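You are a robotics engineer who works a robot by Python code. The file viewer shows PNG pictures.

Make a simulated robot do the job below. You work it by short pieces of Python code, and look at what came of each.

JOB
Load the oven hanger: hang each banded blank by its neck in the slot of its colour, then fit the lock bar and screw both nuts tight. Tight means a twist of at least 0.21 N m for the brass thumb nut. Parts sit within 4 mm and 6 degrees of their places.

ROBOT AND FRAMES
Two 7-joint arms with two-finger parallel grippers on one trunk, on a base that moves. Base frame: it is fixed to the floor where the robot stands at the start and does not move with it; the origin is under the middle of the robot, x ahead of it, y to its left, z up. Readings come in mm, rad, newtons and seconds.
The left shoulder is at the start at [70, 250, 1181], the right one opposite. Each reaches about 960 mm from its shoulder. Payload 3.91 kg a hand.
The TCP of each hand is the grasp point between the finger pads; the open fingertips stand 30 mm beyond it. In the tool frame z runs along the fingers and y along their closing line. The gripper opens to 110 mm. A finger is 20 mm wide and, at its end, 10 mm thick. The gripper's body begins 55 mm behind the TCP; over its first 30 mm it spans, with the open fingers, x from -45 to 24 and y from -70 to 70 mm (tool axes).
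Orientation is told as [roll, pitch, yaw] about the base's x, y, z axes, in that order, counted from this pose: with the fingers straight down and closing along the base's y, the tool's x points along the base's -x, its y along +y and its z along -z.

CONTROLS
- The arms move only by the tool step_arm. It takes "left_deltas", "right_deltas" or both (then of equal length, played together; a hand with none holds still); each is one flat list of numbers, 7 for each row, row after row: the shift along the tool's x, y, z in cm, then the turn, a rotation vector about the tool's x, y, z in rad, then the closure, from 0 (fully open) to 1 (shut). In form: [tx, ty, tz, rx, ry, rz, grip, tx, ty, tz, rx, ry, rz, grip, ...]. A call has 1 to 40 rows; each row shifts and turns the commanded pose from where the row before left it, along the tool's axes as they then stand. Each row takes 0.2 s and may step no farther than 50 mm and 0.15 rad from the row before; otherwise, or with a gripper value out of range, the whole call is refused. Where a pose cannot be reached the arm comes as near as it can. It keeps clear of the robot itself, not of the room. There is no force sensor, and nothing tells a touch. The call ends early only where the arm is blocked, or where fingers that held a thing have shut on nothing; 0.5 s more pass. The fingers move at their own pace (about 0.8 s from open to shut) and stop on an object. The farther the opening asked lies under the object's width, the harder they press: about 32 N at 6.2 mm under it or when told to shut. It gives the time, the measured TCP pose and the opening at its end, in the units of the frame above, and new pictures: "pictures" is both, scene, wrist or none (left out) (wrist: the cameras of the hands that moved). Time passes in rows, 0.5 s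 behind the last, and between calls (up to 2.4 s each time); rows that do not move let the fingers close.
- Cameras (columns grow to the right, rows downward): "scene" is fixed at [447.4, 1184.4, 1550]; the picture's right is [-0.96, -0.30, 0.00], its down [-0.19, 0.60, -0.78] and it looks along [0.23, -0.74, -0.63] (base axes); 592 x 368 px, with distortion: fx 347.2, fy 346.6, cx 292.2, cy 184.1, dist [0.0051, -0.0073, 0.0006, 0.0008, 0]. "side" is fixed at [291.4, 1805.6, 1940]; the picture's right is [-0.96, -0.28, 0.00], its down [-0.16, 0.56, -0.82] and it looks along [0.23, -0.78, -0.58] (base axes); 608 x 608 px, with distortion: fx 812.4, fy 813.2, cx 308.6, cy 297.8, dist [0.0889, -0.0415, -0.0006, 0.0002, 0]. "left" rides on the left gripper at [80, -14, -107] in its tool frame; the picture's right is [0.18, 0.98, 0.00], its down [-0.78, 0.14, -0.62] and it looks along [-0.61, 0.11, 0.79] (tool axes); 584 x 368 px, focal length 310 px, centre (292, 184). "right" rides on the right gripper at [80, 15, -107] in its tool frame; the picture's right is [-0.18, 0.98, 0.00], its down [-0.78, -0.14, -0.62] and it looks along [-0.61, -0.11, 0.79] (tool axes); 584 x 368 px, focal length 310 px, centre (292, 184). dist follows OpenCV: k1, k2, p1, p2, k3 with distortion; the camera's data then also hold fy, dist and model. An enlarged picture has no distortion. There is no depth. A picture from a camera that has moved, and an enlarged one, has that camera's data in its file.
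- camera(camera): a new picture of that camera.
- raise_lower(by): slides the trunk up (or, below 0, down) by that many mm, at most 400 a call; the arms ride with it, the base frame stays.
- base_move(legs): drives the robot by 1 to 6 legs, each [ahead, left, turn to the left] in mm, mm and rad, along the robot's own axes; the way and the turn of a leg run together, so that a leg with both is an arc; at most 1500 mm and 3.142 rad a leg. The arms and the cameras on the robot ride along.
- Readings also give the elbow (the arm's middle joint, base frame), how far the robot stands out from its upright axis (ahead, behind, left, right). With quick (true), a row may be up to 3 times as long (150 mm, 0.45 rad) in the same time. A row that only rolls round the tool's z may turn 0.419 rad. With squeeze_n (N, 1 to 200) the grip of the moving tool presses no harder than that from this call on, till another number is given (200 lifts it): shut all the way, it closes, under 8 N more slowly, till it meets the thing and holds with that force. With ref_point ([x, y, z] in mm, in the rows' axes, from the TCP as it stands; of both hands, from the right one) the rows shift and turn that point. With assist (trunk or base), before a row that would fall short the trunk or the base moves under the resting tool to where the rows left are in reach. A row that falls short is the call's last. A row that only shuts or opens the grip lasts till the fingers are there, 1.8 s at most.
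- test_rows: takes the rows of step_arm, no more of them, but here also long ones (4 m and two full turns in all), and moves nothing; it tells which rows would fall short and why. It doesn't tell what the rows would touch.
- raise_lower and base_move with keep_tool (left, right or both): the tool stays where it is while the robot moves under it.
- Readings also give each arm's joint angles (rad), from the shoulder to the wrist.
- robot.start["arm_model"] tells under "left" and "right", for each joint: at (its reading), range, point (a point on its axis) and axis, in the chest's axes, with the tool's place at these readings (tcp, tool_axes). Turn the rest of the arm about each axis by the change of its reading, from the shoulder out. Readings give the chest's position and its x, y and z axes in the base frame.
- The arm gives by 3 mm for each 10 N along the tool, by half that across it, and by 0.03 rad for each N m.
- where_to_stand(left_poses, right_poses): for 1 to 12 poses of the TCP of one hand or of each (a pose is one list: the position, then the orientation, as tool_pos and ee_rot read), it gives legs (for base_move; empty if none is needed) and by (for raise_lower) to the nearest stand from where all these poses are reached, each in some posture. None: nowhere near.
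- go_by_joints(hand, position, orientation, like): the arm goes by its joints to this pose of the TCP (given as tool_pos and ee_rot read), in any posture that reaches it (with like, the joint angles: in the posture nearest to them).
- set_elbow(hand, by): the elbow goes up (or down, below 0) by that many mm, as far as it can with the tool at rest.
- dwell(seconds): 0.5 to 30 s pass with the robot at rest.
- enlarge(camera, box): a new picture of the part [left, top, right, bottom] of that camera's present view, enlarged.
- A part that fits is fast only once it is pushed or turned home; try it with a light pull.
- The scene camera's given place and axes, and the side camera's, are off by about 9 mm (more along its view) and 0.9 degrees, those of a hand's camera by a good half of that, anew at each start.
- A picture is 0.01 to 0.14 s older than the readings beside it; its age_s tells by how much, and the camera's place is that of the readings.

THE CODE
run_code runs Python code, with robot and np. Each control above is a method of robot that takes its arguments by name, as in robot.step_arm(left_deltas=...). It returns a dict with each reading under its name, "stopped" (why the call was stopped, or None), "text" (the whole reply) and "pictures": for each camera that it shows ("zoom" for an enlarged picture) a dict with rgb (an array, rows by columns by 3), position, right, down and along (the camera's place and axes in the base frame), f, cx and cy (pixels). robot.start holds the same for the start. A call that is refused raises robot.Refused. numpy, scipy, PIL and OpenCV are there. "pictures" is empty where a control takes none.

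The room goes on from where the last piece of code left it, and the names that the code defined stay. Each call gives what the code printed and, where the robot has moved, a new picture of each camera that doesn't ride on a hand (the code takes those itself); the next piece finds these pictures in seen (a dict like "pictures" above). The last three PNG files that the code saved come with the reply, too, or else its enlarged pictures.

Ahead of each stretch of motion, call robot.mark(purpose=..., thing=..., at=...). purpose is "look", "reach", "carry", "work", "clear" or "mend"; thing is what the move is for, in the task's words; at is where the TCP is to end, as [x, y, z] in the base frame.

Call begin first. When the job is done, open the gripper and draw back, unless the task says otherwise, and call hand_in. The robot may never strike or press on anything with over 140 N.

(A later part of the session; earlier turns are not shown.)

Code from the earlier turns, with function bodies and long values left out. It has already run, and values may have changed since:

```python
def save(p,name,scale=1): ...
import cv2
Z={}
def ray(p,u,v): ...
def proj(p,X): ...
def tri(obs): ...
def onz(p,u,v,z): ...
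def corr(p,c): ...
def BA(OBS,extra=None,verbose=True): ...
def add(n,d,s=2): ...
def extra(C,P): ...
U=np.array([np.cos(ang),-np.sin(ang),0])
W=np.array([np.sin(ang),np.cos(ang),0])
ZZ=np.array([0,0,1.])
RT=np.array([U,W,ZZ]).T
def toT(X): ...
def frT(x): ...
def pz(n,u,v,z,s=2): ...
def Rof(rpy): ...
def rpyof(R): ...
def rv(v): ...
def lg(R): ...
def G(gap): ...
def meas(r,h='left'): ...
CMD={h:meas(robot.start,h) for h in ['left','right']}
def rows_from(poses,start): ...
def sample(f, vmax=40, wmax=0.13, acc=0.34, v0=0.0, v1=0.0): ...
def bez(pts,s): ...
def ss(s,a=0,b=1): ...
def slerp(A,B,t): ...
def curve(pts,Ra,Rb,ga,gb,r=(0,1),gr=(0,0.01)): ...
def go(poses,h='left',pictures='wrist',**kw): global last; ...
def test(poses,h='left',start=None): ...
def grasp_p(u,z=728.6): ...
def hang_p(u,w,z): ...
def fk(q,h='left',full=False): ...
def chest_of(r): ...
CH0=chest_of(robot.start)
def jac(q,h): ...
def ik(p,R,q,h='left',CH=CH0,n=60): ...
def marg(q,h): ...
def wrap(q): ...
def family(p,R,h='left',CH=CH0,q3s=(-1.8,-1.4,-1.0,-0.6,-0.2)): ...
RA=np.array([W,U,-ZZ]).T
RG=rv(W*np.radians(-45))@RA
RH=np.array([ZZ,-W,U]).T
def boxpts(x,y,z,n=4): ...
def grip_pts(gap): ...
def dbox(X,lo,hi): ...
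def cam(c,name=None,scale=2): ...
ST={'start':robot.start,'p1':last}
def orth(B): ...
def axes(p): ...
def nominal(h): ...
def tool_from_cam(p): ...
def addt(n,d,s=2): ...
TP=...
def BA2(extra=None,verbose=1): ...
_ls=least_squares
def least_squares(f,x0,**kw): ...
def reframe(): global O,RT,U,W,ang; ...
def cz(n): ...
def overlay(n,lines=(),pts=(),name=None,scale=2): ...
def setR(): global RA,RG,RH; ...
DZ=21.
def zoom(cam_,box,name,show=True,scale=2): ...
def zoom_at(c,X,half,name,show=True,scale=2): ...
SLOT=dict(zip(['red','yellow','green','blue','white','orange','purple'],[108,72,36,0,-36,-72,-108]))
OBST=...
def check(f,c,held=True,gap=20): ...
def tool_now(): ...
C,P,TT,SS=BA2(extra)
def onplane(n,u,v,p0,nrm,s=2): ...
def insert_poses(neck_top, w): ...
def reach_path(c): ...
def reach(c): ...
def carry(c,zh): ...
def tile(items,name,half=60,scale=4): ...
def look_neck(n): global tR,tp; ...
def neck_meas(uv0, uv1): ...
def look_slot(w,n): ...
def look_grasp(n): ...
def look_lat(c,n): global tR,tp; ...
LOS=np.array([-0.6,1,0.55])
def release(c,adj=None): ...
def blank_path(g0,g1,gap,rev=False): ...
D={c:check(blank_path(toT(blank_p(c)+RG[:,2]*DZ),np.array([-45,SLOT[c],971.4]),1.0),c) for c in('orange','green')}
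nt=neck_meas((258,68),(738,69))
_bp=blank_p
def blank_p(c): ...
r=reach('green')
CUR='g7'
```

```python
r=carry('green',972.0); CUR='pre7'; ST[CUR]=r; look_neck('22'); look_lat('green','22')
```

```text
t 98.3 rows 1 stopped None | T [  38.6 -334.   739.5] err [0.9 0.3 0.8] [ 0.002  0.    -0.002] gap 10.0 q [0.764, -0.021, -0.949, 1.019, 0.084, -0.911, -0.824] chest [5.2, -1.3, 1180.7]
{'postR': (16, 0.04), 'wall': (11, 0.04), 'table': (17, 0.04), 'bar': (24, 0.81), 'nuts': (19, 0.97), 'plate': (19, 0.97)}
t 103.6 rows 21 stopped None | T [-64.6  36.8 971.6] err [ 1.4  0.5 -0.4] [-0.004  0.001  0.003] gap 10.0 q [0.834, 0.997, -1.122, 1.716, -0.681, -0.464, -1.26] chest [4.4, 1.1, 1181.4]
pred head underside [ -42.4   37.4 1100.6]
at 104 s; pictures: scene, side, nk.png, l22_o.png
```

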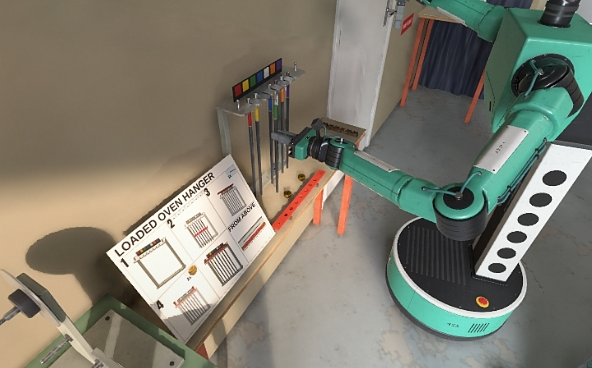

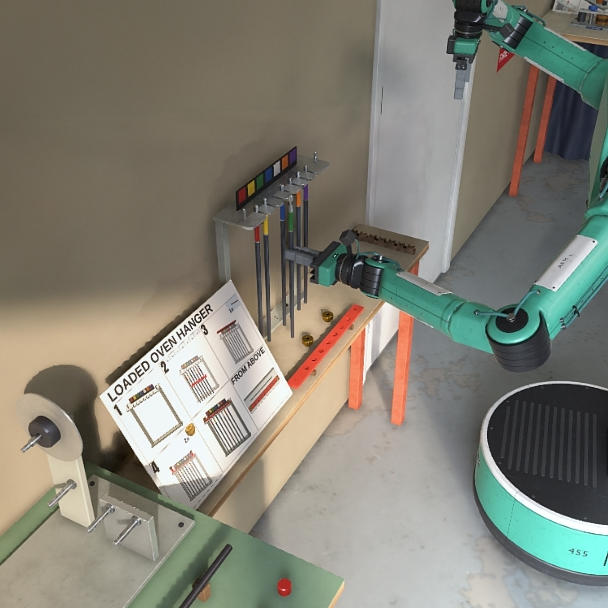

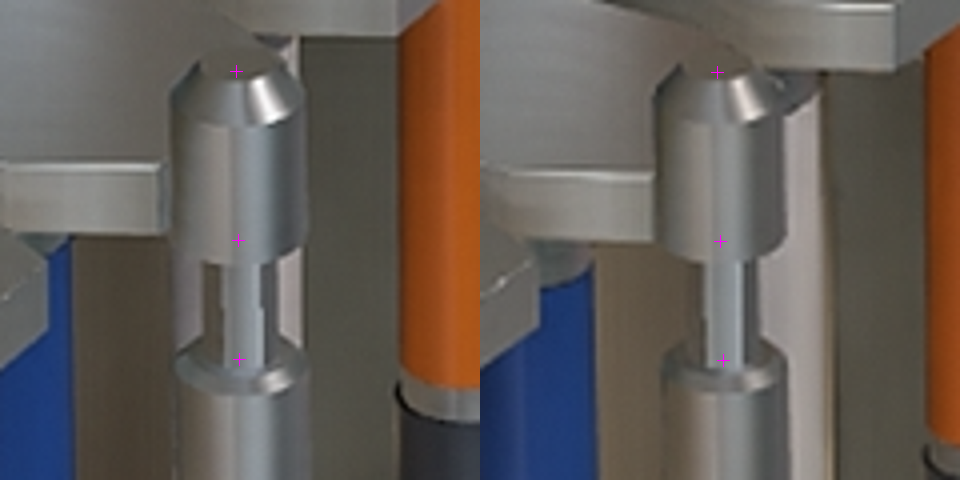

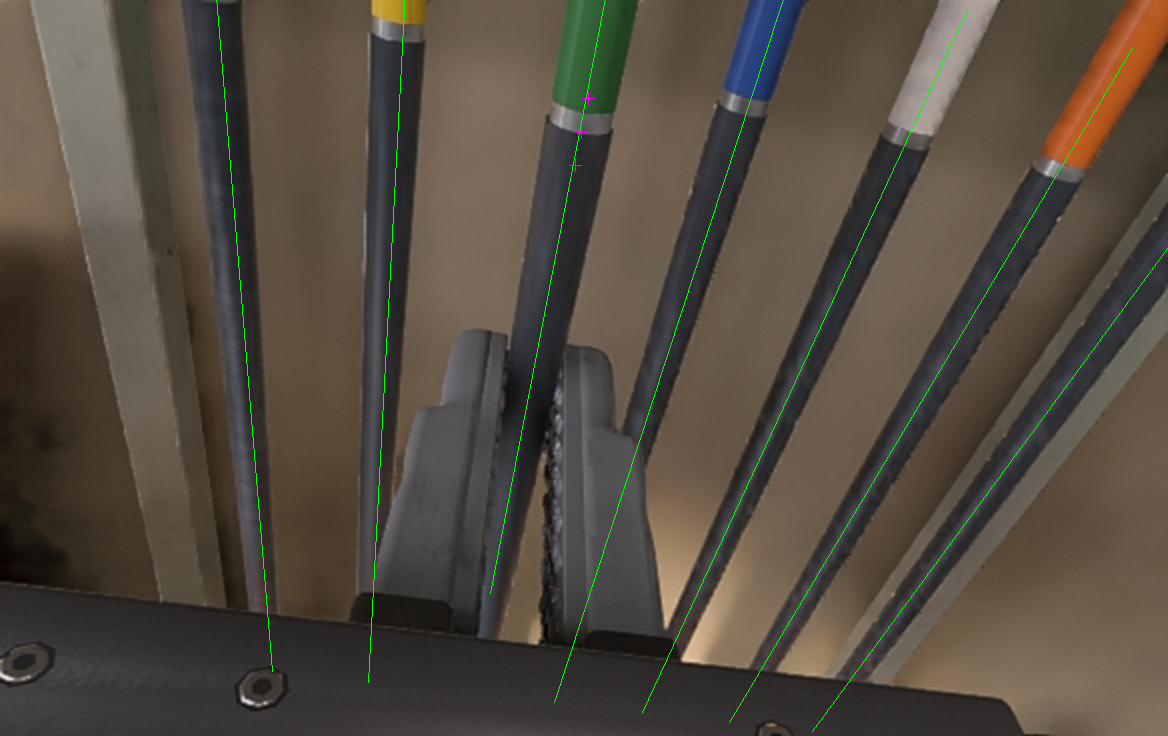

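```python
nt=neck_meas((236,64),(717,65))
r=go(insert_poses(nt-0.5*LOS,SLOT['green']),pictures='none'); CUR='in7'; ST[CUR]=r
look_slot(36,'23')
zoom('side',[210,135,340,265],'s23b',scale=1.5)
```

```text
[[ -42.4   37.5 1101.2]
 [ -42.3   37.5 1101.2]]
t 105.7 rows 9 stopped None | T [-22.1  36.6 971. ] err [1.9 1.1 1. ] [-0.003  0.001  0.002] gap 10.0 q [0.885, 0.904, -1.127, 1.583, -0.677, -0.412, -1.278] chest [4.4, 1.1, 1181.4]
at 106 s; pictures: scene, side, sl.png, s23b.png
```

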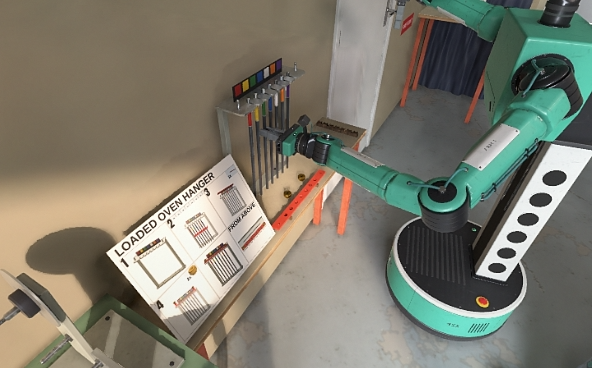

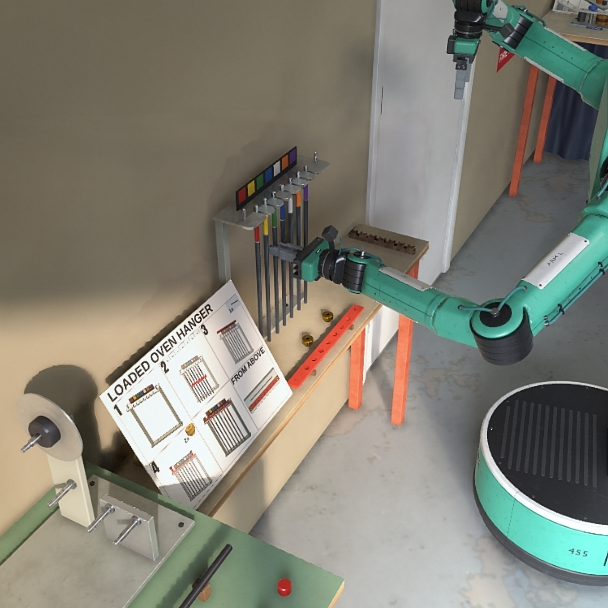

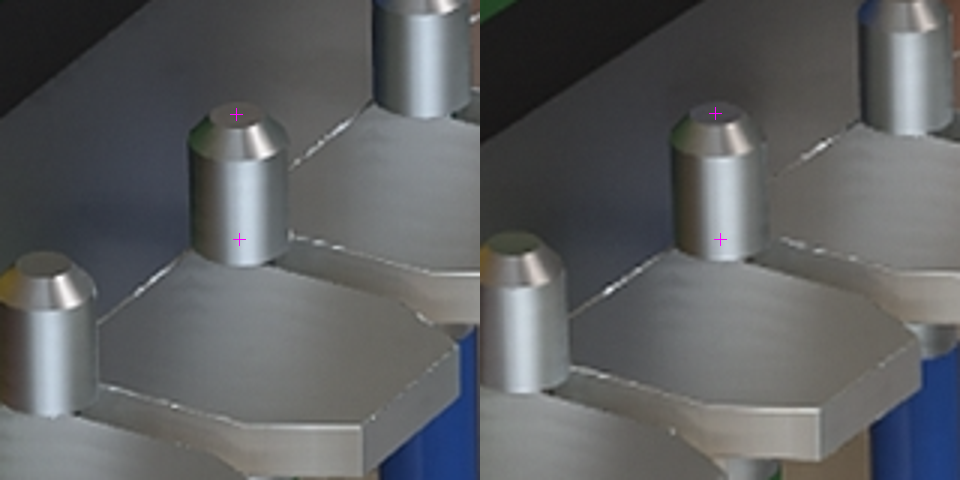

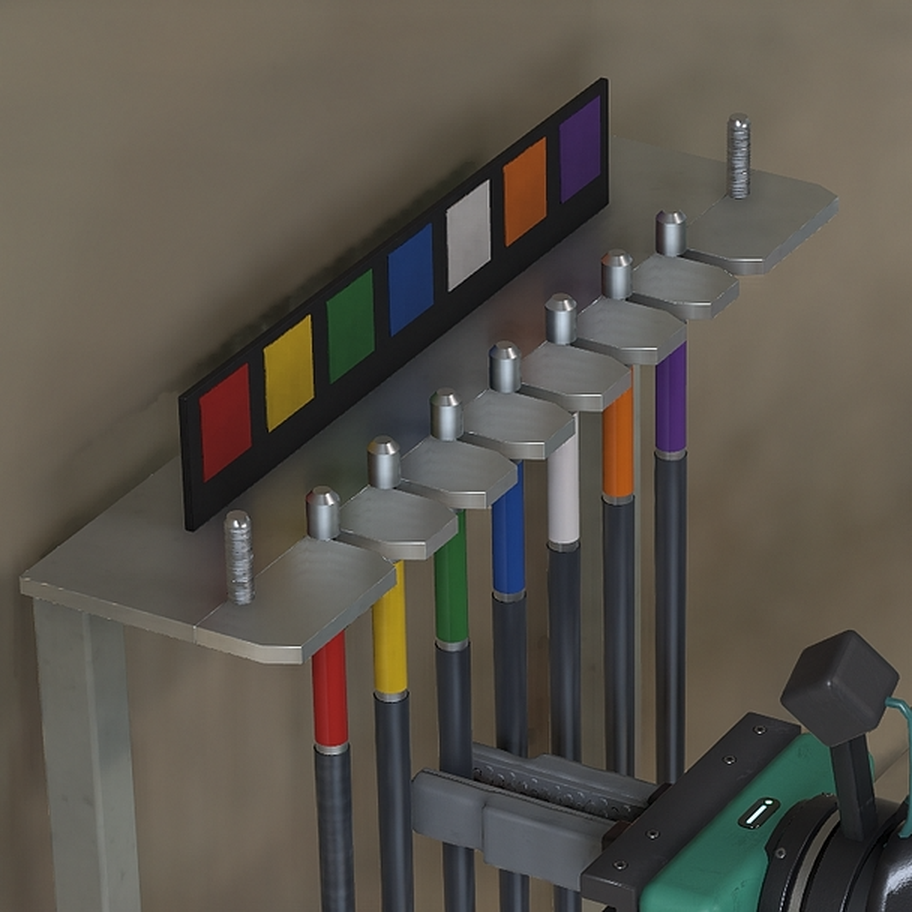

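```python
def Rdown(phi): # tool down, its x at angle phi (deg) from +u, counter-clockwise
    x=U*np.cos(np.radians(phi))+W*np.sin(np.radians(phi)); return np.array([x,np.cross(-ZZ,x),-ZZ]).T
def solve_q3(p,R,q3,CH):
    pc=CH[1].T@(p-CH[0]); Rc=CH[1].T@R
    def f(q):
        a,A=fk(q); return np.concatenate([(pc-a)/300,cv2.Rodrigues(Rc@A.T)[0].ravel(),[q[2]-q3]])
    s=_ls(f,[1.1,0.5,q3,1.2,1.3,-1.3,0]); return s.x,s.cost<1e-8
for dx,dy,dz in [(100,0,200),(110,0,250),(110,50,250),(130,60,300)]:
    CH=(CH0[0]+[dx+4.8,dy+1.3,dz-2],CH0[1]); print(dx,dy,dz)
    for nm,x in [('nut1',[-66.5,-104,735]),('nut2',[-69.5,7,735]),('studL',[0,155,1150]),('studR',[0,-155,1150])]:
        for q3 in(-1.1,-1.5):
            q,ok=solve_q3(frT(x),Rdown(180),q3,CH); ax=fk(q,'left',True)[3][5]@RT
            print('  ',nm,ok,q.round(2),'azimuth',round(np.degrees(np.arcsin(ax[0]))))
```

```text
100 0 200
   nut1 True [ 0.66  0.33 -1.1   0.96  0.8  -1.17  0.37] azimuth -21
   nut1 True [ 0.83  0.37 -1.5   0.96  1.08 -1.03  0.49] azimuth -28
   nut2 True [ 0.7   0.44 -1.1   0.86  0.94 -1.1   0.17] azimuth -10
   nut2 True [ 0.85  0.48 -1.5   0.86  1.23 -0.97  0.25] azimuth -14
   studL True [ 1.27  0.75 -1.1   1.1   1.26 -1.7   0.06] azimuth -4
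   studL True [ 1.47  0.79 -1.5   1.1   1.51 -1.54  0.09] azimuth -5
   studR True [ 1.2   0.42 -1.1   1.46  1.19 -1.83  0.7 ] azimuth -40
   studR True [ 1.46  0.49 -1.5   1.46  1.47 -1.58  0.76] azimuth -43
110 0 250
   nut1 True [ 0.64  0.25 -1.1   0.78  0.79 -1.06  0.3 ] azimuth -17
   nut1 True [ 0.78  0.29 -1.5   0.78  1.09 -0.93  0.41] azimuth -23
   nut2 True [ 0.68  0.35 -1.1   0.65  0.95 -0.99  0.08] azimuth -4
   nut2 True [ 0.8   0.38 -1.5   0.65  1.27 -0.88  0.15] azimuth -8
   studL True [ 1.19  0.77 -1.1   1.13  1.24 -1.63  0.07] azimuth -4
   studL True [ 1.4   0.81 -1.5   1.13  1.49 -1.47  0.11] azimuth -6
   studR True [ 1.11  0.43 -1.1   1.48  1.12 -1.78  0.69] azimuth -40
   studR True [ 1.37  0.49 -1.5   1.48  1.4  -1.53  0.77] azimuth -44
110 50 250
   nut1 True [ 0.65  0.16 -1.1   0.73  0.75 -1.07  0.35] azimuth -20
   nut1 True [ 0.78  0.2  -1.5   0.73  1.06 -0.95  0.45] azimuth -26
   nut2 True [ 0.68  0.29 -1.1   0.67  0.89 -1.01  0.16] azimuth -9
   nut2 True [ 0.8   0.32 -1.5   0.67  1.21 -0.9   0.24] azimuth -14
   studL True [ 1.18  0.72 -1.1   1.19  1.23 -1.65  0.17] azimuth -10
   studL True [ 1.39  0.76 -1.5   1.19  1.47 -1.48  0.21] azimuth -12
   studR True [ 1.12  0.32 -1.1   1.43  1.09 -1.79  0.73] azimuth -42
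   studR True [ 1.37  0.39 -1.5   1.43  1.39 -1.54  0.82] azimuth -47
130 60 300
   nut1 True [ 0.63  0.05 -1.1   0.49  0.75 -0.92  0.27] azimuth -16
   nut1 True [ 0.72  0.07 -1.5   0.49  1.09 -0.84  0.35] azimuth -20
   nut2 True [ 0.67  0.17 -1.1   0.42  0.92 -0.87  0.06] azimuth -3
   nut2 True [ 0.74  0.19 -1.5   0.42  1.27 -0.8   0.11] azimuth -6
   studL True [ 1.09  0.74 -1.1   1.25  1.2  -1.58  0.21] azimuth -12
   studL True [ 1.31  0.78 -1.5   1.25  1.43 -1.41  0.26] azimuth -15
   studR True [ 1.02  0.31 -1.1   1.45  1.01 -1.75  0.75] azimuth -43
   studR True [ 1.28  0.38 -1.5   1.45  1.31 -1.5   0.86] azimuth -49
at 106 s; pictures: none, as the robot has not moved
```

```python
OBST['hung']=([-6,-114,728],[6,114,1114])
def check2(f,gap,skip=(),held=None,lim=25):
    D={}
    for s in np.linspace(0.0,1,60):
        p,R,_=f(s); X=np.vstack([grip_pts(gap),boxpts((-42,42),(-42,42),(-230,-105))]+([held] if held is not None else [])); X=toT(p+X@R.T)
        for k in OBST:
            if k in skip: continue
            d=dbox(X,*OBST[k])
            if d<D.get(k,(lim,))[0]: D[k]=(round(d),round(float(s),2))
    return D
def two_speed(f,dist=32,vmax=42,wmax=0.135,vslow=13):
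    S=np.linspace(0,1,201); e=f(1)[0]; far=np.array([np.linalg.norm(f(s)[0]-e)>=dist for s in S]); s1=S[far][-1]
    return sample(lambda s:f(s*s1),vmax=vmax,wmax=wmax,acc=0.3,v1=vslow/vmax)+sample(lambda s:f(s1+s*(1-s1)),vmax=vslow,acc=0.3,v0=1)
a,b=P['bs1'],P['bs2']; print(toT(a),toT(b),[toT(P['h%d'%i]).round(1).tolist() for i in range(1,8)])
gp=frT([-120.5,-0.5,741.8])
p0=CMD['left'][0]-U*40; a=toT(p0)
f=curve([p0,frT([-125,a[1],a[2]]),frT([-135,10,900]),gp+ZZ*90,gp+ZZ*45,gp],CMD['left'][1],RA,G(20),G(44),r=(0.03,0.8),gr=(0.1,0.11))
print(check2(f,44)); poses=two_speed(f)
t=robot.test_rows(left_deltas=rows_from([(p0,RH,G(20))]+poses,CMD['left']))['text']; print(t)
if 'every row' in t:
    release('green')
    robot.mark(purpose='reach',thing='lock bar',at=gp.tolist())
    r=go(poses,pictures='none'); CUR='gb'; ST[CUR]=r
    tp,tR=tool_now(); SS['left',CUR]=(tp,tR)
    zoom('left',[80,0,500,265],'l24',show=False); overlay('l24',[[tp+tR@[x,0,22.7] for x in(75,-60)]],[P['h%d'%i] for i in (3,4,5)])
    zoom_at('side',tp,60,'s24',scale=1.5)
```

```text
[-120.381 -155.27   719.388] [-120.58   154.451  719.109] [[-120.4, -108.4, 719.3], [-120.5, -72.5, 719.3], [-120.4, -36.6, 719.2], [-120.3, -0.5, 719.2], [-120.4, 35.3, 719.3], [-120.2, 71.1, 719.0], [-120.4, 107.3, 719.2]]
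{'bar': (7, 0.97), 'nuts': (0, 0.98), 'table': (12, 1.0)}
every row is in reach
t 107.2 rows 4 stopped None | T [-62.7  35.2 970.7] err [ 1.2 -0.3  0.7] [-0.004  0.002  0.001] gap 20.0 q [0.829, 0.988, -1.117, 1.709, -0.679, -0.461, -1.269] chest [4.6, 0.0, 1180.7]
t 112.3 rows 24 stopped None | T [-119.5    0.5  742. ] err [1.  1.  0.2] [ 0.002  0.001 -0.003] gap 44.4 q [0.904, 0.607, -1.052, 1.229, 1.033, -1.478, -1.281] chest [5.4, -0.1, 1180.5]
at 112 s; pictures: scene, side, l24_o.png, s24.png
```

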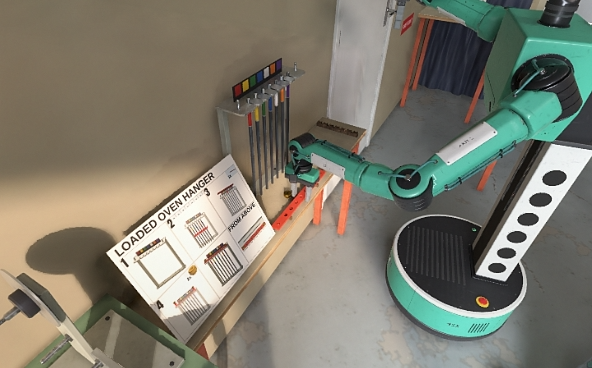

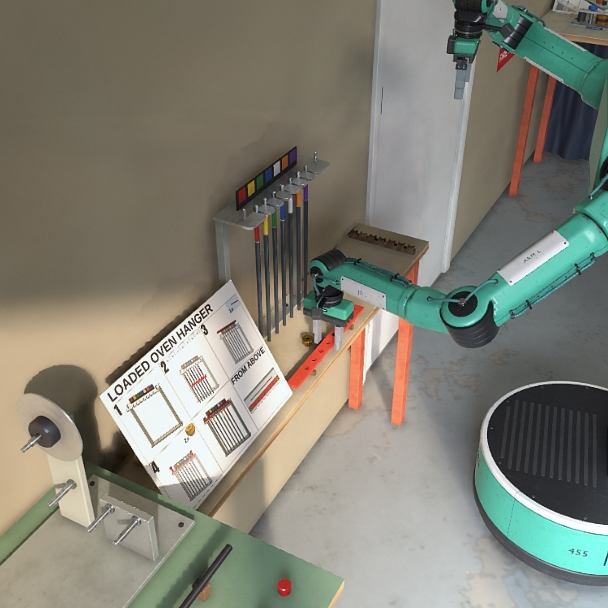

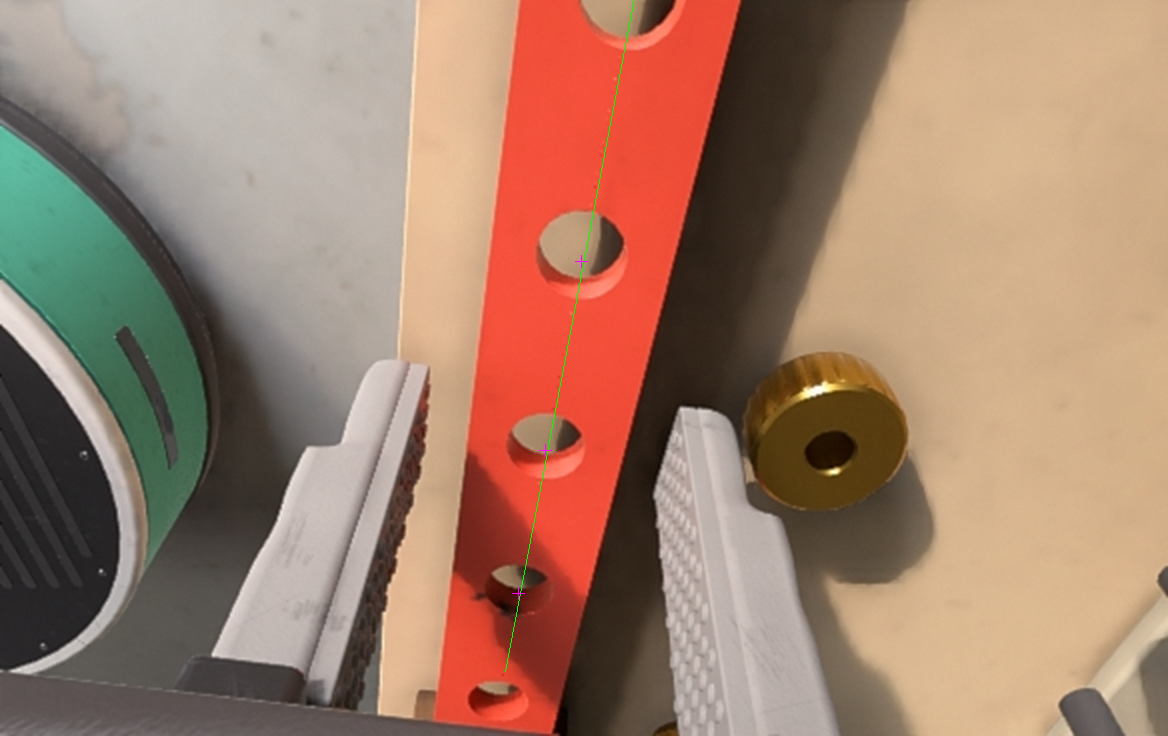

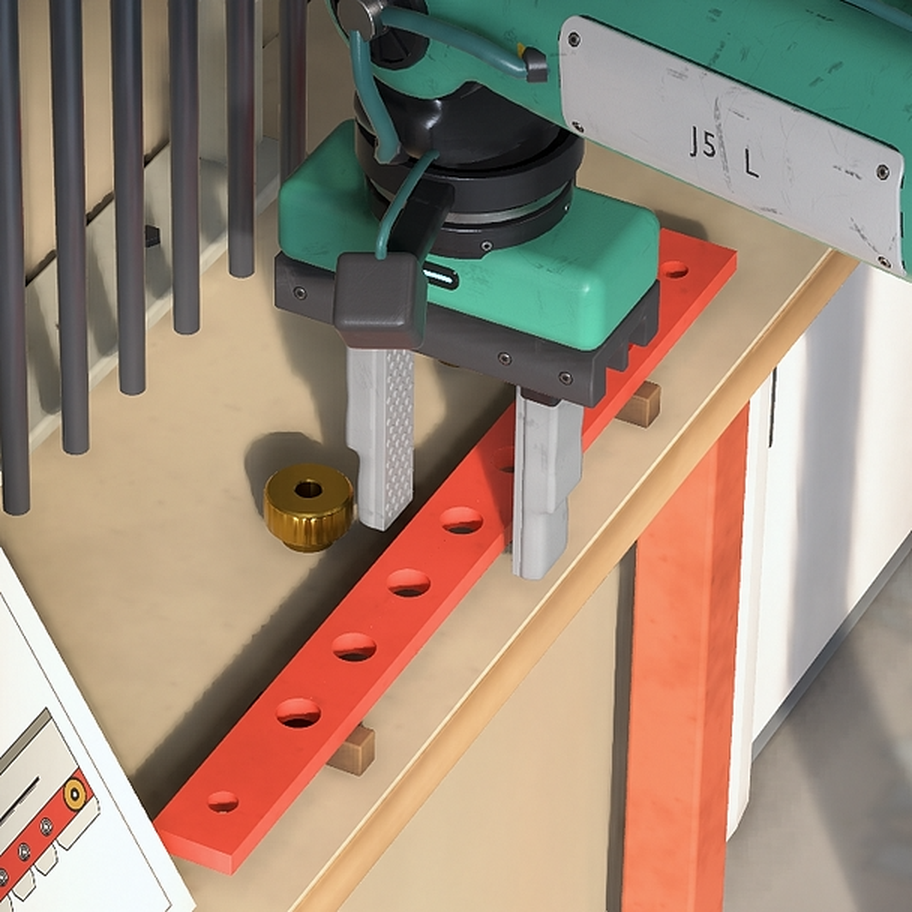

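```python
add('l24',dict(h5=(582,256),h4=(545.5,446.5),h3=(518,589),h2=(498,701),nut2=(829,452)))
add('s24',dict(nut2=(308.5,488),h4=(461,519),h5=(408,583),h6=(353.5,647),h7=(298,713),bs2=(222.5,802),bs1=(675,269)),1.5)
addt('s24',dict(A=(300,293),C=(504,358),D=(566,378)),1.5)
addt('s7g',dict(A=(908,375),B=(845,438),C=(686,597),D=(620,666)))
C,P,TT,SS=BA2(extra)
for k in ['T0b','T3b','T4a','T7a','S4','nut1','nut2','bs1','bs2','h4']: print(k,toT(P[k]).round(1))
tp,tR=SS['left','gb']; print(toT(tp),[ (tR.T@(P[k]-tp)).round(1) for k in('bs1','h4','bs2')])
```

```text
cC [('nut1', [1.3, -2.1])]
lA [('nut1', [-3.0, 1.6])]
cB [('hd_yellow', [-0.3, 2.3]), ('hd_blue', [-1.3, 2.4])]
s2 [('hd_yellow', [-0.3, -4.0]), ('hd_blue', [0.8, -2.4])]
s1a [('rk2a', [0.1, 3.1])]
rms 0.5701616247428194
scene [ 2.6  7.1 -7.3] [-0.019  0.007 -0.015]
side [0.6 2.5 8.6] [ 0.006  0.002 -0.004]
left [ 7.  -7.4 -2.6] [-0.012  0.005 -0.006]
right [-0.7 -0.5  9.1] [ 0.003  0.011 -0.005]
('left', 'g1') [-0.007  0.473 -0.229  0.    -0.    -0.   ]
('left', 'gb') [ 0.243 -0.221  0.179 -0.     0.     0.   ]
('left', 'lift1') [-0.131 -0.171  0.243  0.     0.     0.   ]
('left', 'p1') [-0.68   0.036  0.079 -0.    -0.     0.001]
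('left', 'pre1') [ 0.53   0.4   -0.653  0.    -0.     0.   ]
('left', 'pre2') [-0.711 -0.269  0.16   0.    -0.     0.   ]
('left', 'start') [ 0.543 -0.094  0.029  0.    -0.    -0.   ]
('right', 'p1') [ 0.052 -0.041  0.039 -0.    -0.    -0.   ]
('right', 'start') [-0.043  0.032 -0.062  0.     0.     0.   ]
T0b [ -29.7  116.6 1099.1]
T3b [ -29.8    8.8 1099.1]
T4a [ -29.8   -8.1 1099.1]
T7a [ -29.7 -116.5 1099.1]
S4 [   2.8   -2.9 1099.1]
nut1 [ -66.2 -104.1  717.4]
nut2 [-69.2   7.5 717.8]
bs1 [-120.3 -155.2  719. ]
bs2 [-120.2  155.1  718.7]
h4 [-120.2   -0.1  718.8]
[-119.672   -1.128  742.13 ] [array([-154.1,   -0.4,   22.6]), array([ 0.9, -0.4, 23.3]), array([156.2,  -0.7,  23.9])]
at 112 s; pictures: none, as the robot has not moved
```

```python
p0,R=CMD['left']; r=go([(p0,R,1.0)],pictures='none')
assert 24<r['left_finger_gap']<30
robot.mark(purpose='carry',thing='lock bar',at=frT([0,0,1130.3]).tolist())
p1=p0+ZZ*182-W*23
r=go(sample(curve([p0,p0+ZZ*70,p1-ZZ*60,p1],R,RA,1,1),vmax=38,acc=0.25),pictures='none')
r=robot.raise_lower(by=250); last=r; print(r['text'])
CUR='barup'; ST[CUR]=r
cam('left','l25',scale=1)
```

```text
t 112.9 rows 1 stopped None | T [-119.9   -0.5  742.6] err [ 0.6 -0.   0.8] [ 0.002  0.003 -0.003] gap 27.7 q [0.906, 0.606, -1.054, 1.225, 1.035, -1.478, -1.283] chest [5.6, -0.0, 1180.5]
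t 115.2 rows 9 stopped None | T [-119.2  -22.9  923.5] err [ 1.3  0.6 -0.3] [ 0.001  0.003 -0.003] gap 27.8 q [1.103, 0.66, -0.984, 1.456, 1.162, -1.796, -1.145] chest [5.7, -0.0, 1180.0]
time_s: 119.0
left_tool_pos: [672.0, 279.7, 1173.9]
left_ee_rot: [-0.003, 0.001, -1.787]
left_finger_gap: 27.8
left_joint angles: [1.112, 0.665, -1.0, 1.459, 1.175, -1.787, -1.138]
left_elbow: [367.9, 487.4, 1295.0]
right_tool_pos: [472.5, -167.6, 1475.0]
right_ee_rot: [0.0, 0.005, 0.001]
right_finger_gap: 109.9
right_joint angles: [1.778, 0.689, -1.152, 1.939, -1.194, 2.011, -1.772]
right_elbow: [384.3, -487.9, 1505.3]
trunk travel left (down, up): [-866.0, 74.0]
robot x, y, heading: [1.4, -0.2, -0.001]
stands out: [733.0, 290.0, 571.0, 570.0]
chest position: [7.2, 0.3, 1429.7]
chest axes: [[1.0, 0.0, -0.0046], [0.0, 1.0, -0.0003], [0.0046, 0.0003, 1.0]]
at 119 s; pictures: scene, side, l25.png
```

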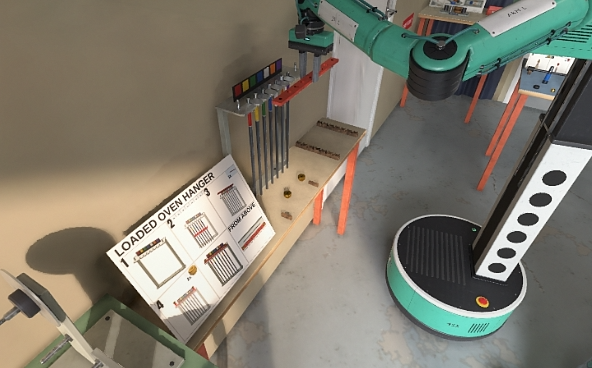

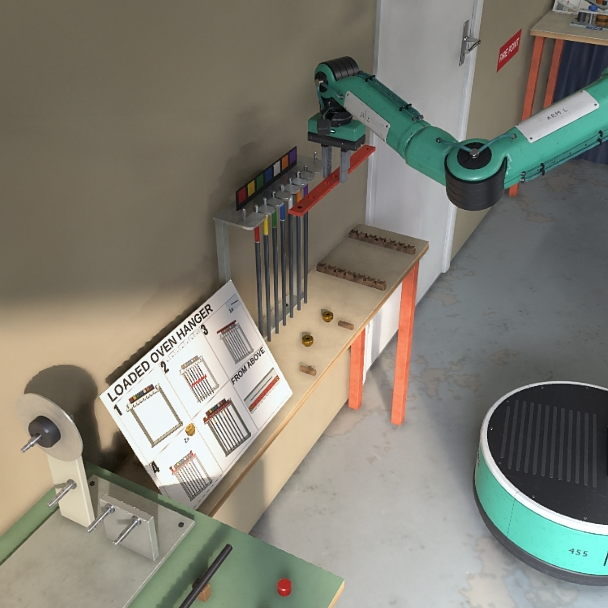

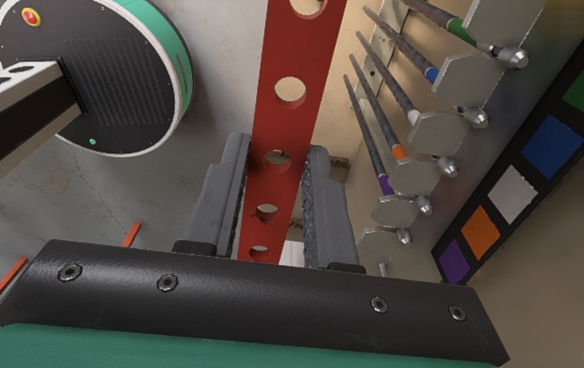

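```python
zoom('left',[330,20,584,290],'l25a')
r=robot.base_move(legs=[[110,0,0]]); last=r; print(r['text'])
CUR='barover'; ST[CUR]=r
tp,tR=tool_now(); print(toT(tp),lg(tR@RA.T)@RT)
zoom('side',[225,120,335,230],'s26')
zoom('left',[150,0,570,265],'l26')
```

```text
time_s: 121.0
left_tool_pos: [782.1, 280.6, 1174.5]
left_ee_rot: [-0.003, 0.002, -1.787]
left_finger_gap: 27.8
left_joint angles: [1.112, 0.667, -1.0, 1.463, 1.175, -1.789, -1.136]
left_elbow: [476.8, 478.7, 1298.3]
right_tool_pos: [582.7, -169.7, 1475.6]
right_ee_rot: [-0.002, 0.003, 0.001]
right_finger_gap: 109.9
right_joint angles: [1.78, 0.689, -1.15, 1.941, -1.19, 2.012, -1.77]
right_elbow: [492.0, -490.0, 1503.5]
trunk travel left (down, up): [-865.0, 75.0]
robot x, y, heading: [108.9, 0.2, -0.001]
stands out: [732.0, 290.0, 571.0, 570.0]
chest position: [116.3, 0.4, 1429.9]
chest axes: [[1.0, 0.0, -0.0045], [0.0, 1.0, -0.0003], [0.0045, 0.0003, 1.0]]
[ -12.003   -0.229 1174.699] [ 0.003  0.004 -0.002]
at 121 s; pictures: scene, side, l25a.png, s26.png, l26.png
```

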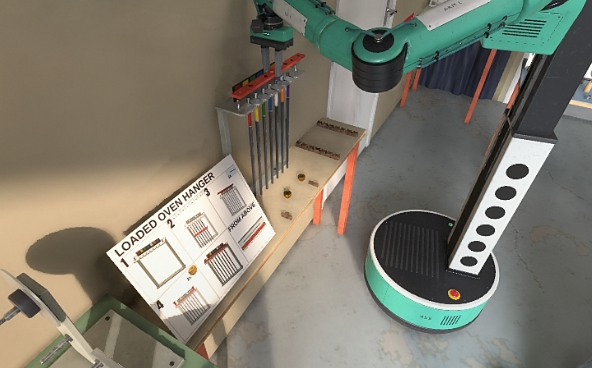

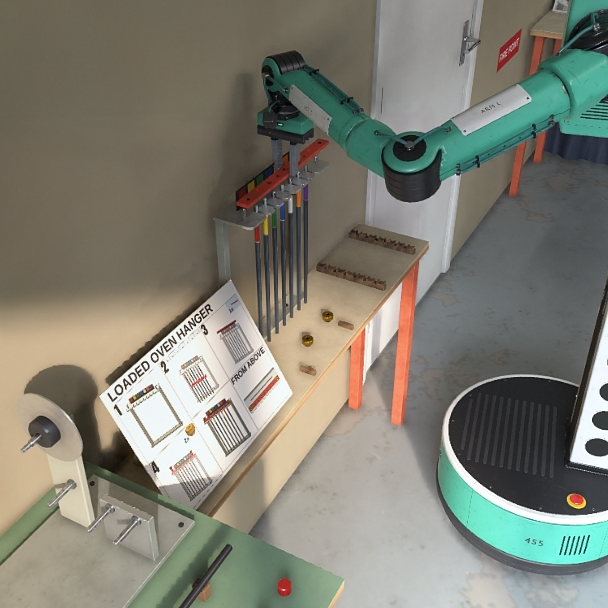

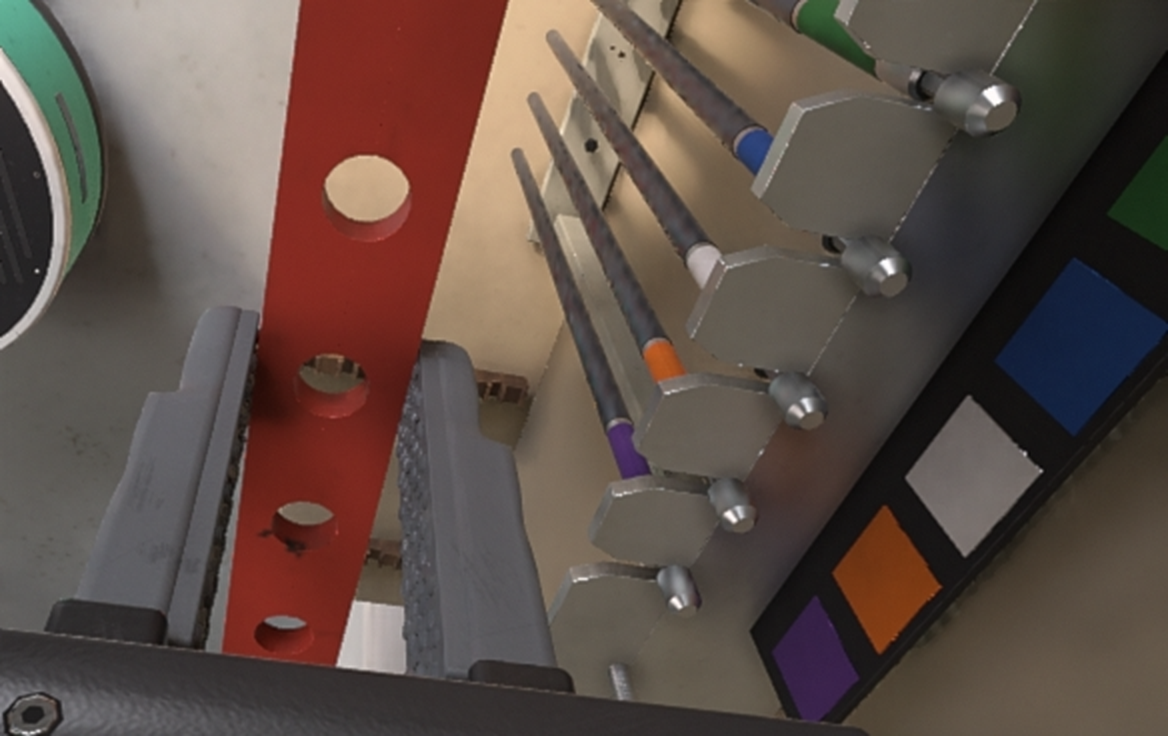

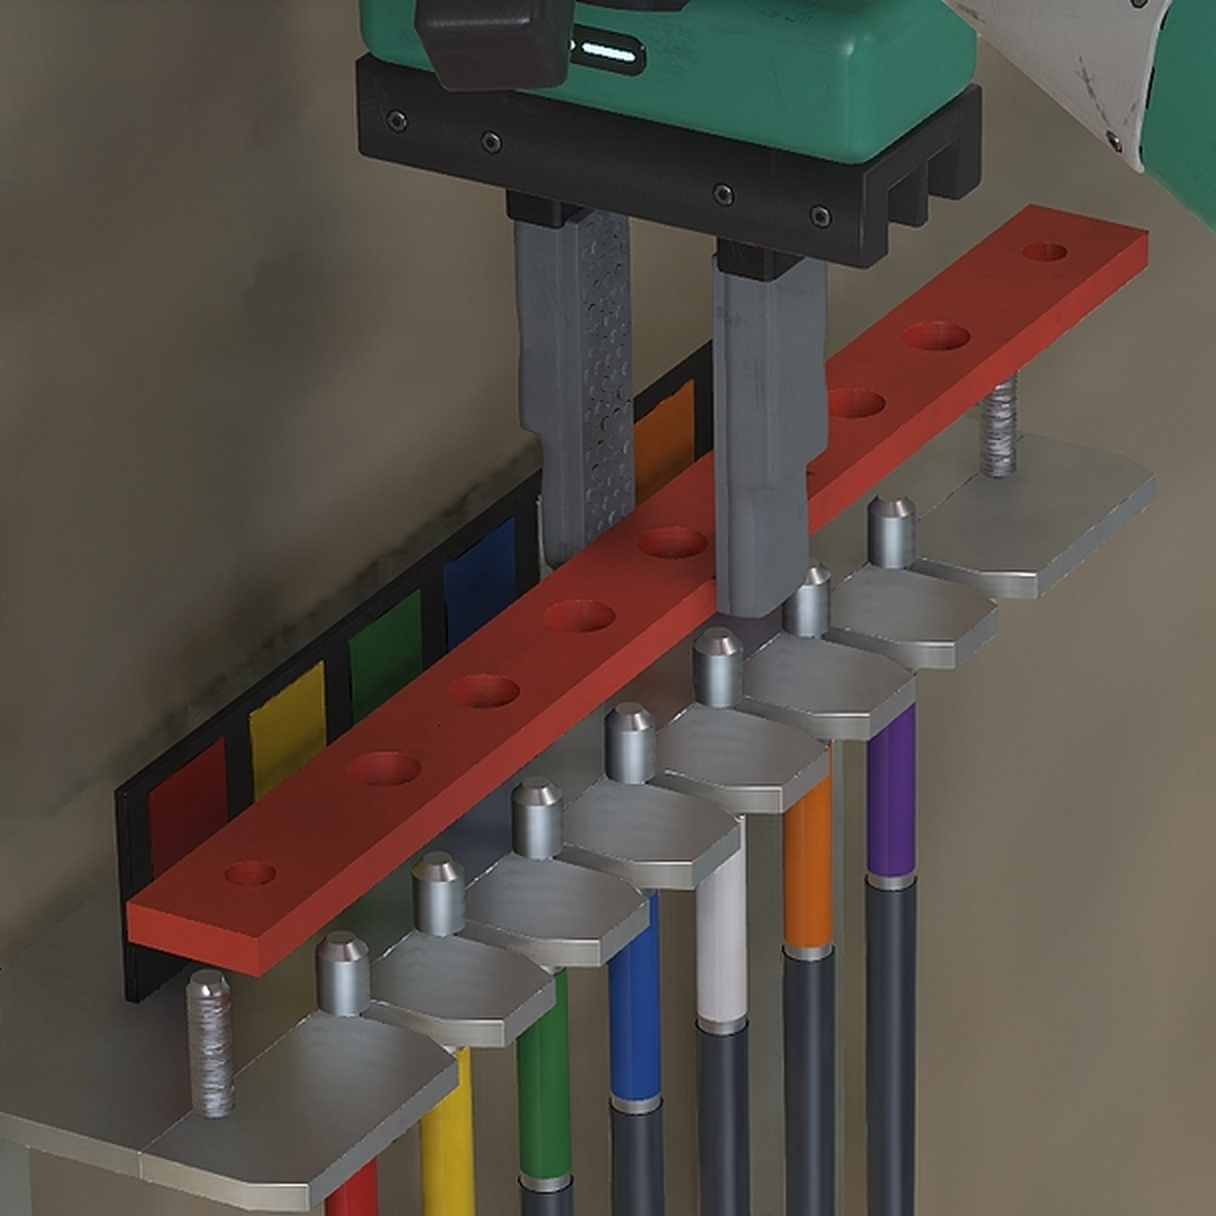

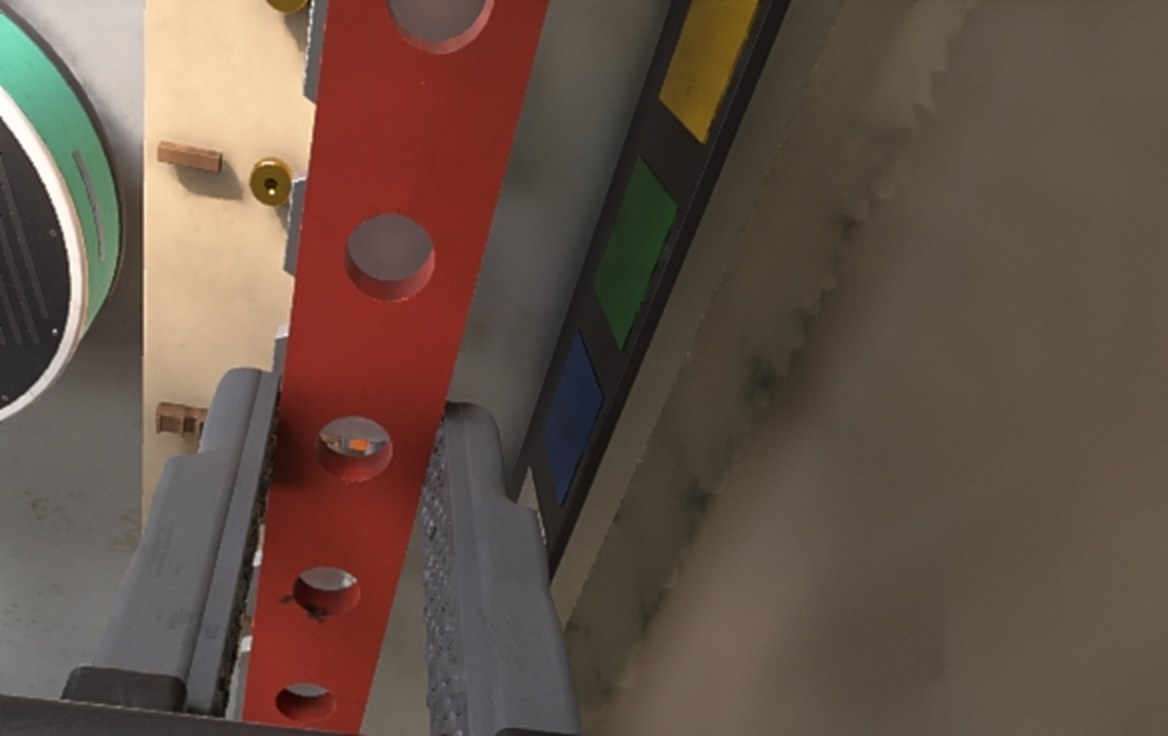

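```python
add('l25a',dict(kgreen=(998,113),kblue=(893,280),kwhite=(811,415),korange=(742,520),kpurple=(685,605),Lb_ba=(1075,258),Lb_bb=(996,361),Lb_tb=(1074,434),Lw_ba=(970,396),Lw_bb=(906,479),Lw_tb=(965,556),Lw_ta=(1043,470),Lo_ba=(886,506),Lo_bb=(833,573),Lo_tb=(880,654),Lo_ta=(941,585),Lg_bb=(1108,214),bolt1=(591,146)))
add('s26',dict(kgreen=(536,782),kblue=(629,708),kwhite=(717,633),korange=(808,567),kpurple=(892,500)))
add('sD',dict(Lb_ta=(916,98),Lb_tb=(1010,31),Lb_bb=(1015,205),Lb_ba=(921,276),Lg_ta=(784,199),Lg_tb=(881,128),Lg_bb=(887,305),Lg_ba=(790,378),Ly_tb=(749,228),Ly_bb=(756,407)))
add('sE',dict(Lw_ta=(237,457),Lw_tb=(330,388),Lw_bb=(333,563),Lw_ba=(242,632),Lo_ta=(361,362),Lo_tb=(452,296),Lo_bb=(454,467),Lo_ba=(365,536)))
add('l26',dict(Ly_bb=(659,96),Ly_tb=(704,143),Lg_ba=(640,156),Lg_ta=(678,209),Lg_bb=(595,288),Lg_tb=(622,350),Lb_ba=(581,332),Lb_ta=(603,398),Lb_bb=(546,434),Lb_tb=(561,506),nut1=(270,184)))
addt('s26',dict(A=(397,120),B=(491,142),C=(723,194),D=(820,216),bL=(250,873),b5=(579,616),b4=(673,542),bR=(1045,251)))
addt('l26',dict(b5=(389.5,259),b4=(353,449.5)))
for k,x in dict(bL=156,b5=37,b4=1,bR=-154).items(): TP[k]=([x,0,23.3],np.array([0.4,1.0,1.5]))
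C,P,TT,SS=BA2(extra)
for k in ['T0b','T3b','T4a','T7a','S4','kgreen','kblue','kwhite','korange','kpurple','nut1','nut2']: print(k,toT(P[k]).round(1))
tp,tR=SS['left','barover']; print(toT(tp))
for k in('bL','b5','b4','bR'): print(k,TT[k].round(1),toT(tp+tR@TT[k]).round(1))
zp=P['T3b'][2]
print('stud bases',pz('sD',597.5,842,zp),pz('cD',469,579,zp),pz('sE',871,418,zp),pz('cE',872,310,zp))
for n,uv,w in [('sD',(590,663),155),('cD',(455,405),155),('sE',(871,253),-155),('cE',(873,157),-155)]: print(toT(onplane(n,*uv,frT([0,w+.15,0]),W)).round(1))
```

```text
Traceback (most recent call last):
  File "code55", line 10, in <module>
    C,P,TT,SS=BA2(extra)
              ~~~^^^^^^^
  File "code20", line 33, in BA2
    a=meas(ST[s],h); cs=[p for p in Z.values() if p['cam']==h and p['st']==s]
                                                                  ~^^^^^^
KeyError: 'st'
at 121 s; pictures: none, as the robot has not moved
```

```python
Z['l25']['st']='barup'
_cam=cam
def cam(c,name=None,scale=2):
    p=_cam(c,name,scale); p['st']=CUR; return p
C,P,TT,SS=BA2(extra)
for k in ['T0b','T3b','T4a','T7a','S4','kgreen','kblue','kwhite','korange','kpurple','nut1','nut2']: print(k,toT(P[k]).round(1))
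tp,tR=SS['left','barover']; print(toT(tp))
for k in('bL','b5','b4','bR'): print(k,TT[k].round(1),toT(tp+tR@TT[k]).round(1))
zp=P['T3b'][2]
print('stud bases',pz('sD',597.5,842,zp),pz('cD',469,579,zp),pz('sE',871,418,zp),pz('cE',872,310,zp))
for n,uv,w in [('sD',(590,663),155),('cD',(455,405),155),('sE',(871,253),-155),('cE',(873,157),-155)]: print(toT(onplane(n,*uv,frT([0,w+.15,0]),W)).round(1))
```

```text
lA [('nut1', [-2.1, 1.6])]
cB [('hd_yellow', [-0.3, 2.4]), ('hd_blue', [-1.3, 2.4])]
s2 [('hd_yellow', [-0.2, -4.0]), ('hd_blue', [0.8, -2.4]), ('D', [-0.3, -2.2])]
s1a [('rk2a', [0.1, 3.0])]
rms 0.5644673301343482
scene [ 3.8  7.2 -7.3] [-0.019  0.006 -0.015]
side [2.5 2.8 8.5] [ 0.006  0.001 -0.003]
left [ 7.  -7.4 -2.7] [-0.012  0.005 -0.006]
right [-0.8 -1.7  8.7] [ 0.001  0.012 -0.005]
('left', 'barover') [ 0.664 -0.043  0.307 -0.001  0.     0.   ]
('left', 'barup') [ 0.524  0.148 -0.469  0.001  0.    -0.   ]
('left', 'g1') [-0.062  0.502 -0.154  0.    -0.    -0.   ]
('left', 'gb') [ 0.052 -0.346  0.201 -0.    -0.     0.   ]
('left', 'lift1') [-0.256 -0.195  0.263  0.    -0.     0.   ]
('left', 'p1') [-0.766  0.051  0.114 -0.    -0.001  0.001]
('left', 'pre1') [ 0.283  0.364 -0.706 -0.    -0.     0.   ]
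('left', 'pre2') [-0.998 -0.272  0.152  0.    -0.     0.   ]
('left', 'start') [ 0.122 -0.096  0.007  0.    -0.001 -0.   ]
('right', 'p1') [-0.034 -0.069  0.006 -0.     0.    -0.   ]
('right', 'start') [ 0.034  0.06  -0.034  0.    -0.     0.   ]
T0b [ -30.2  116.4 1099.4]
T3b [ -30.3    8.7 1099.3]
T4a [ -30.3   -8.2 1099.3]
T7a [ -30.3 -116.5 1099.3]
S4 [   2.3   -3.1 1099.3]
kgreen [  -0.9   36.5 1113.5]
kblue [  -1.3    1.2 1113.8]
kwhite [  -0.8  -35.  1114.3]
korange [  -1.5  -70.7 1113.8]
kpurple [  -2.5 -105.  1114.4]
nut1 [ -66.5 -103.8  717.7]
nut2 [-69.4   7.5 718. ]
[ -11.346   -0.13  1175.007]
bL [156.   -0.2  23.1] [ -11.3  155.9 1152.3]
b5 [36.9  0.  23. ] [ -11.4   36.8 1152.1]
b4 [ 0.9 -0.1 22.6] [ -11.5    0.8 1152.4]
bR [-154.     0.1   22.3] [ -11.6 -154.1 1152.4]
stud bases [   0.3  154.4 1099.3] [   0.8  154.3 1099.3] [   0.1 -156.3 1099.3] [  -0.  -156.2 1099.3]
[  -0.4  155.1 1127.4]
[  -0.3  155.1 1127.5]
[  -0.4 -154.9 1127.6]
[  -0.3 -154.8 1127.3]
at 121 s; pictures: none, as the robot has not moved
```

```python
STUD={'L':frT([-0.35,155.15,1127.5]),'R':frT([-0.35,-154.85,1127.5])}
CMD['left']=(tp.copy(),tR.copy())
p1=tp+U*11.1-W*0.75-ZZ*14.3; R1=rv(ZZ*0.001)@tR
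r=go(sample(curve([tp,p1+ZZ*10,p1],tR,R1,1,1),vmax=8,acc=0.4),pictures='none'); CUR='barpre'; ST[CUR]=r
def look_bar(n,h):
    for k in 'LR':
        X=STUD[k]; zoom_at('side',X,42,'s'+n+k,show=False); zoom_at('scene',X,32,'c'+n+k,show=False)
        tile([('s'+n+k,X,[X,X+ZZ*h]),('c'+n+k,X,[X,X+ZZ*h])],'b'+k,half=75,scale=4)
look_bar('27',10.5)
tp,tR=tool_now(); print(toT(tp),[toT(tp+tR@TT[k]).round(1) for k in('bL','bR')])
zoom('left',[200,0,500,190],'l27')
```

```text
t 122.2 rows 5 stopped None | T [  -0.8   -1.  1159.7] err [-0.6 -0.1 -1. ] [-0.001 -0.001 -0.002] gap 27.8 q [1.108, 0.641, -1.011, 1.41, 1.155, -1.763, -1.159] chest [116.0, 0.4, 1429.9]
[  -0.558   -0.777 1160.543] [array([  -0.5,  155.2, 1137.8]), array([  -0.8, -154.7, 1138. ])]
at 122 s; pictures: scene, side, bL.png, bR.png, l27.png
```

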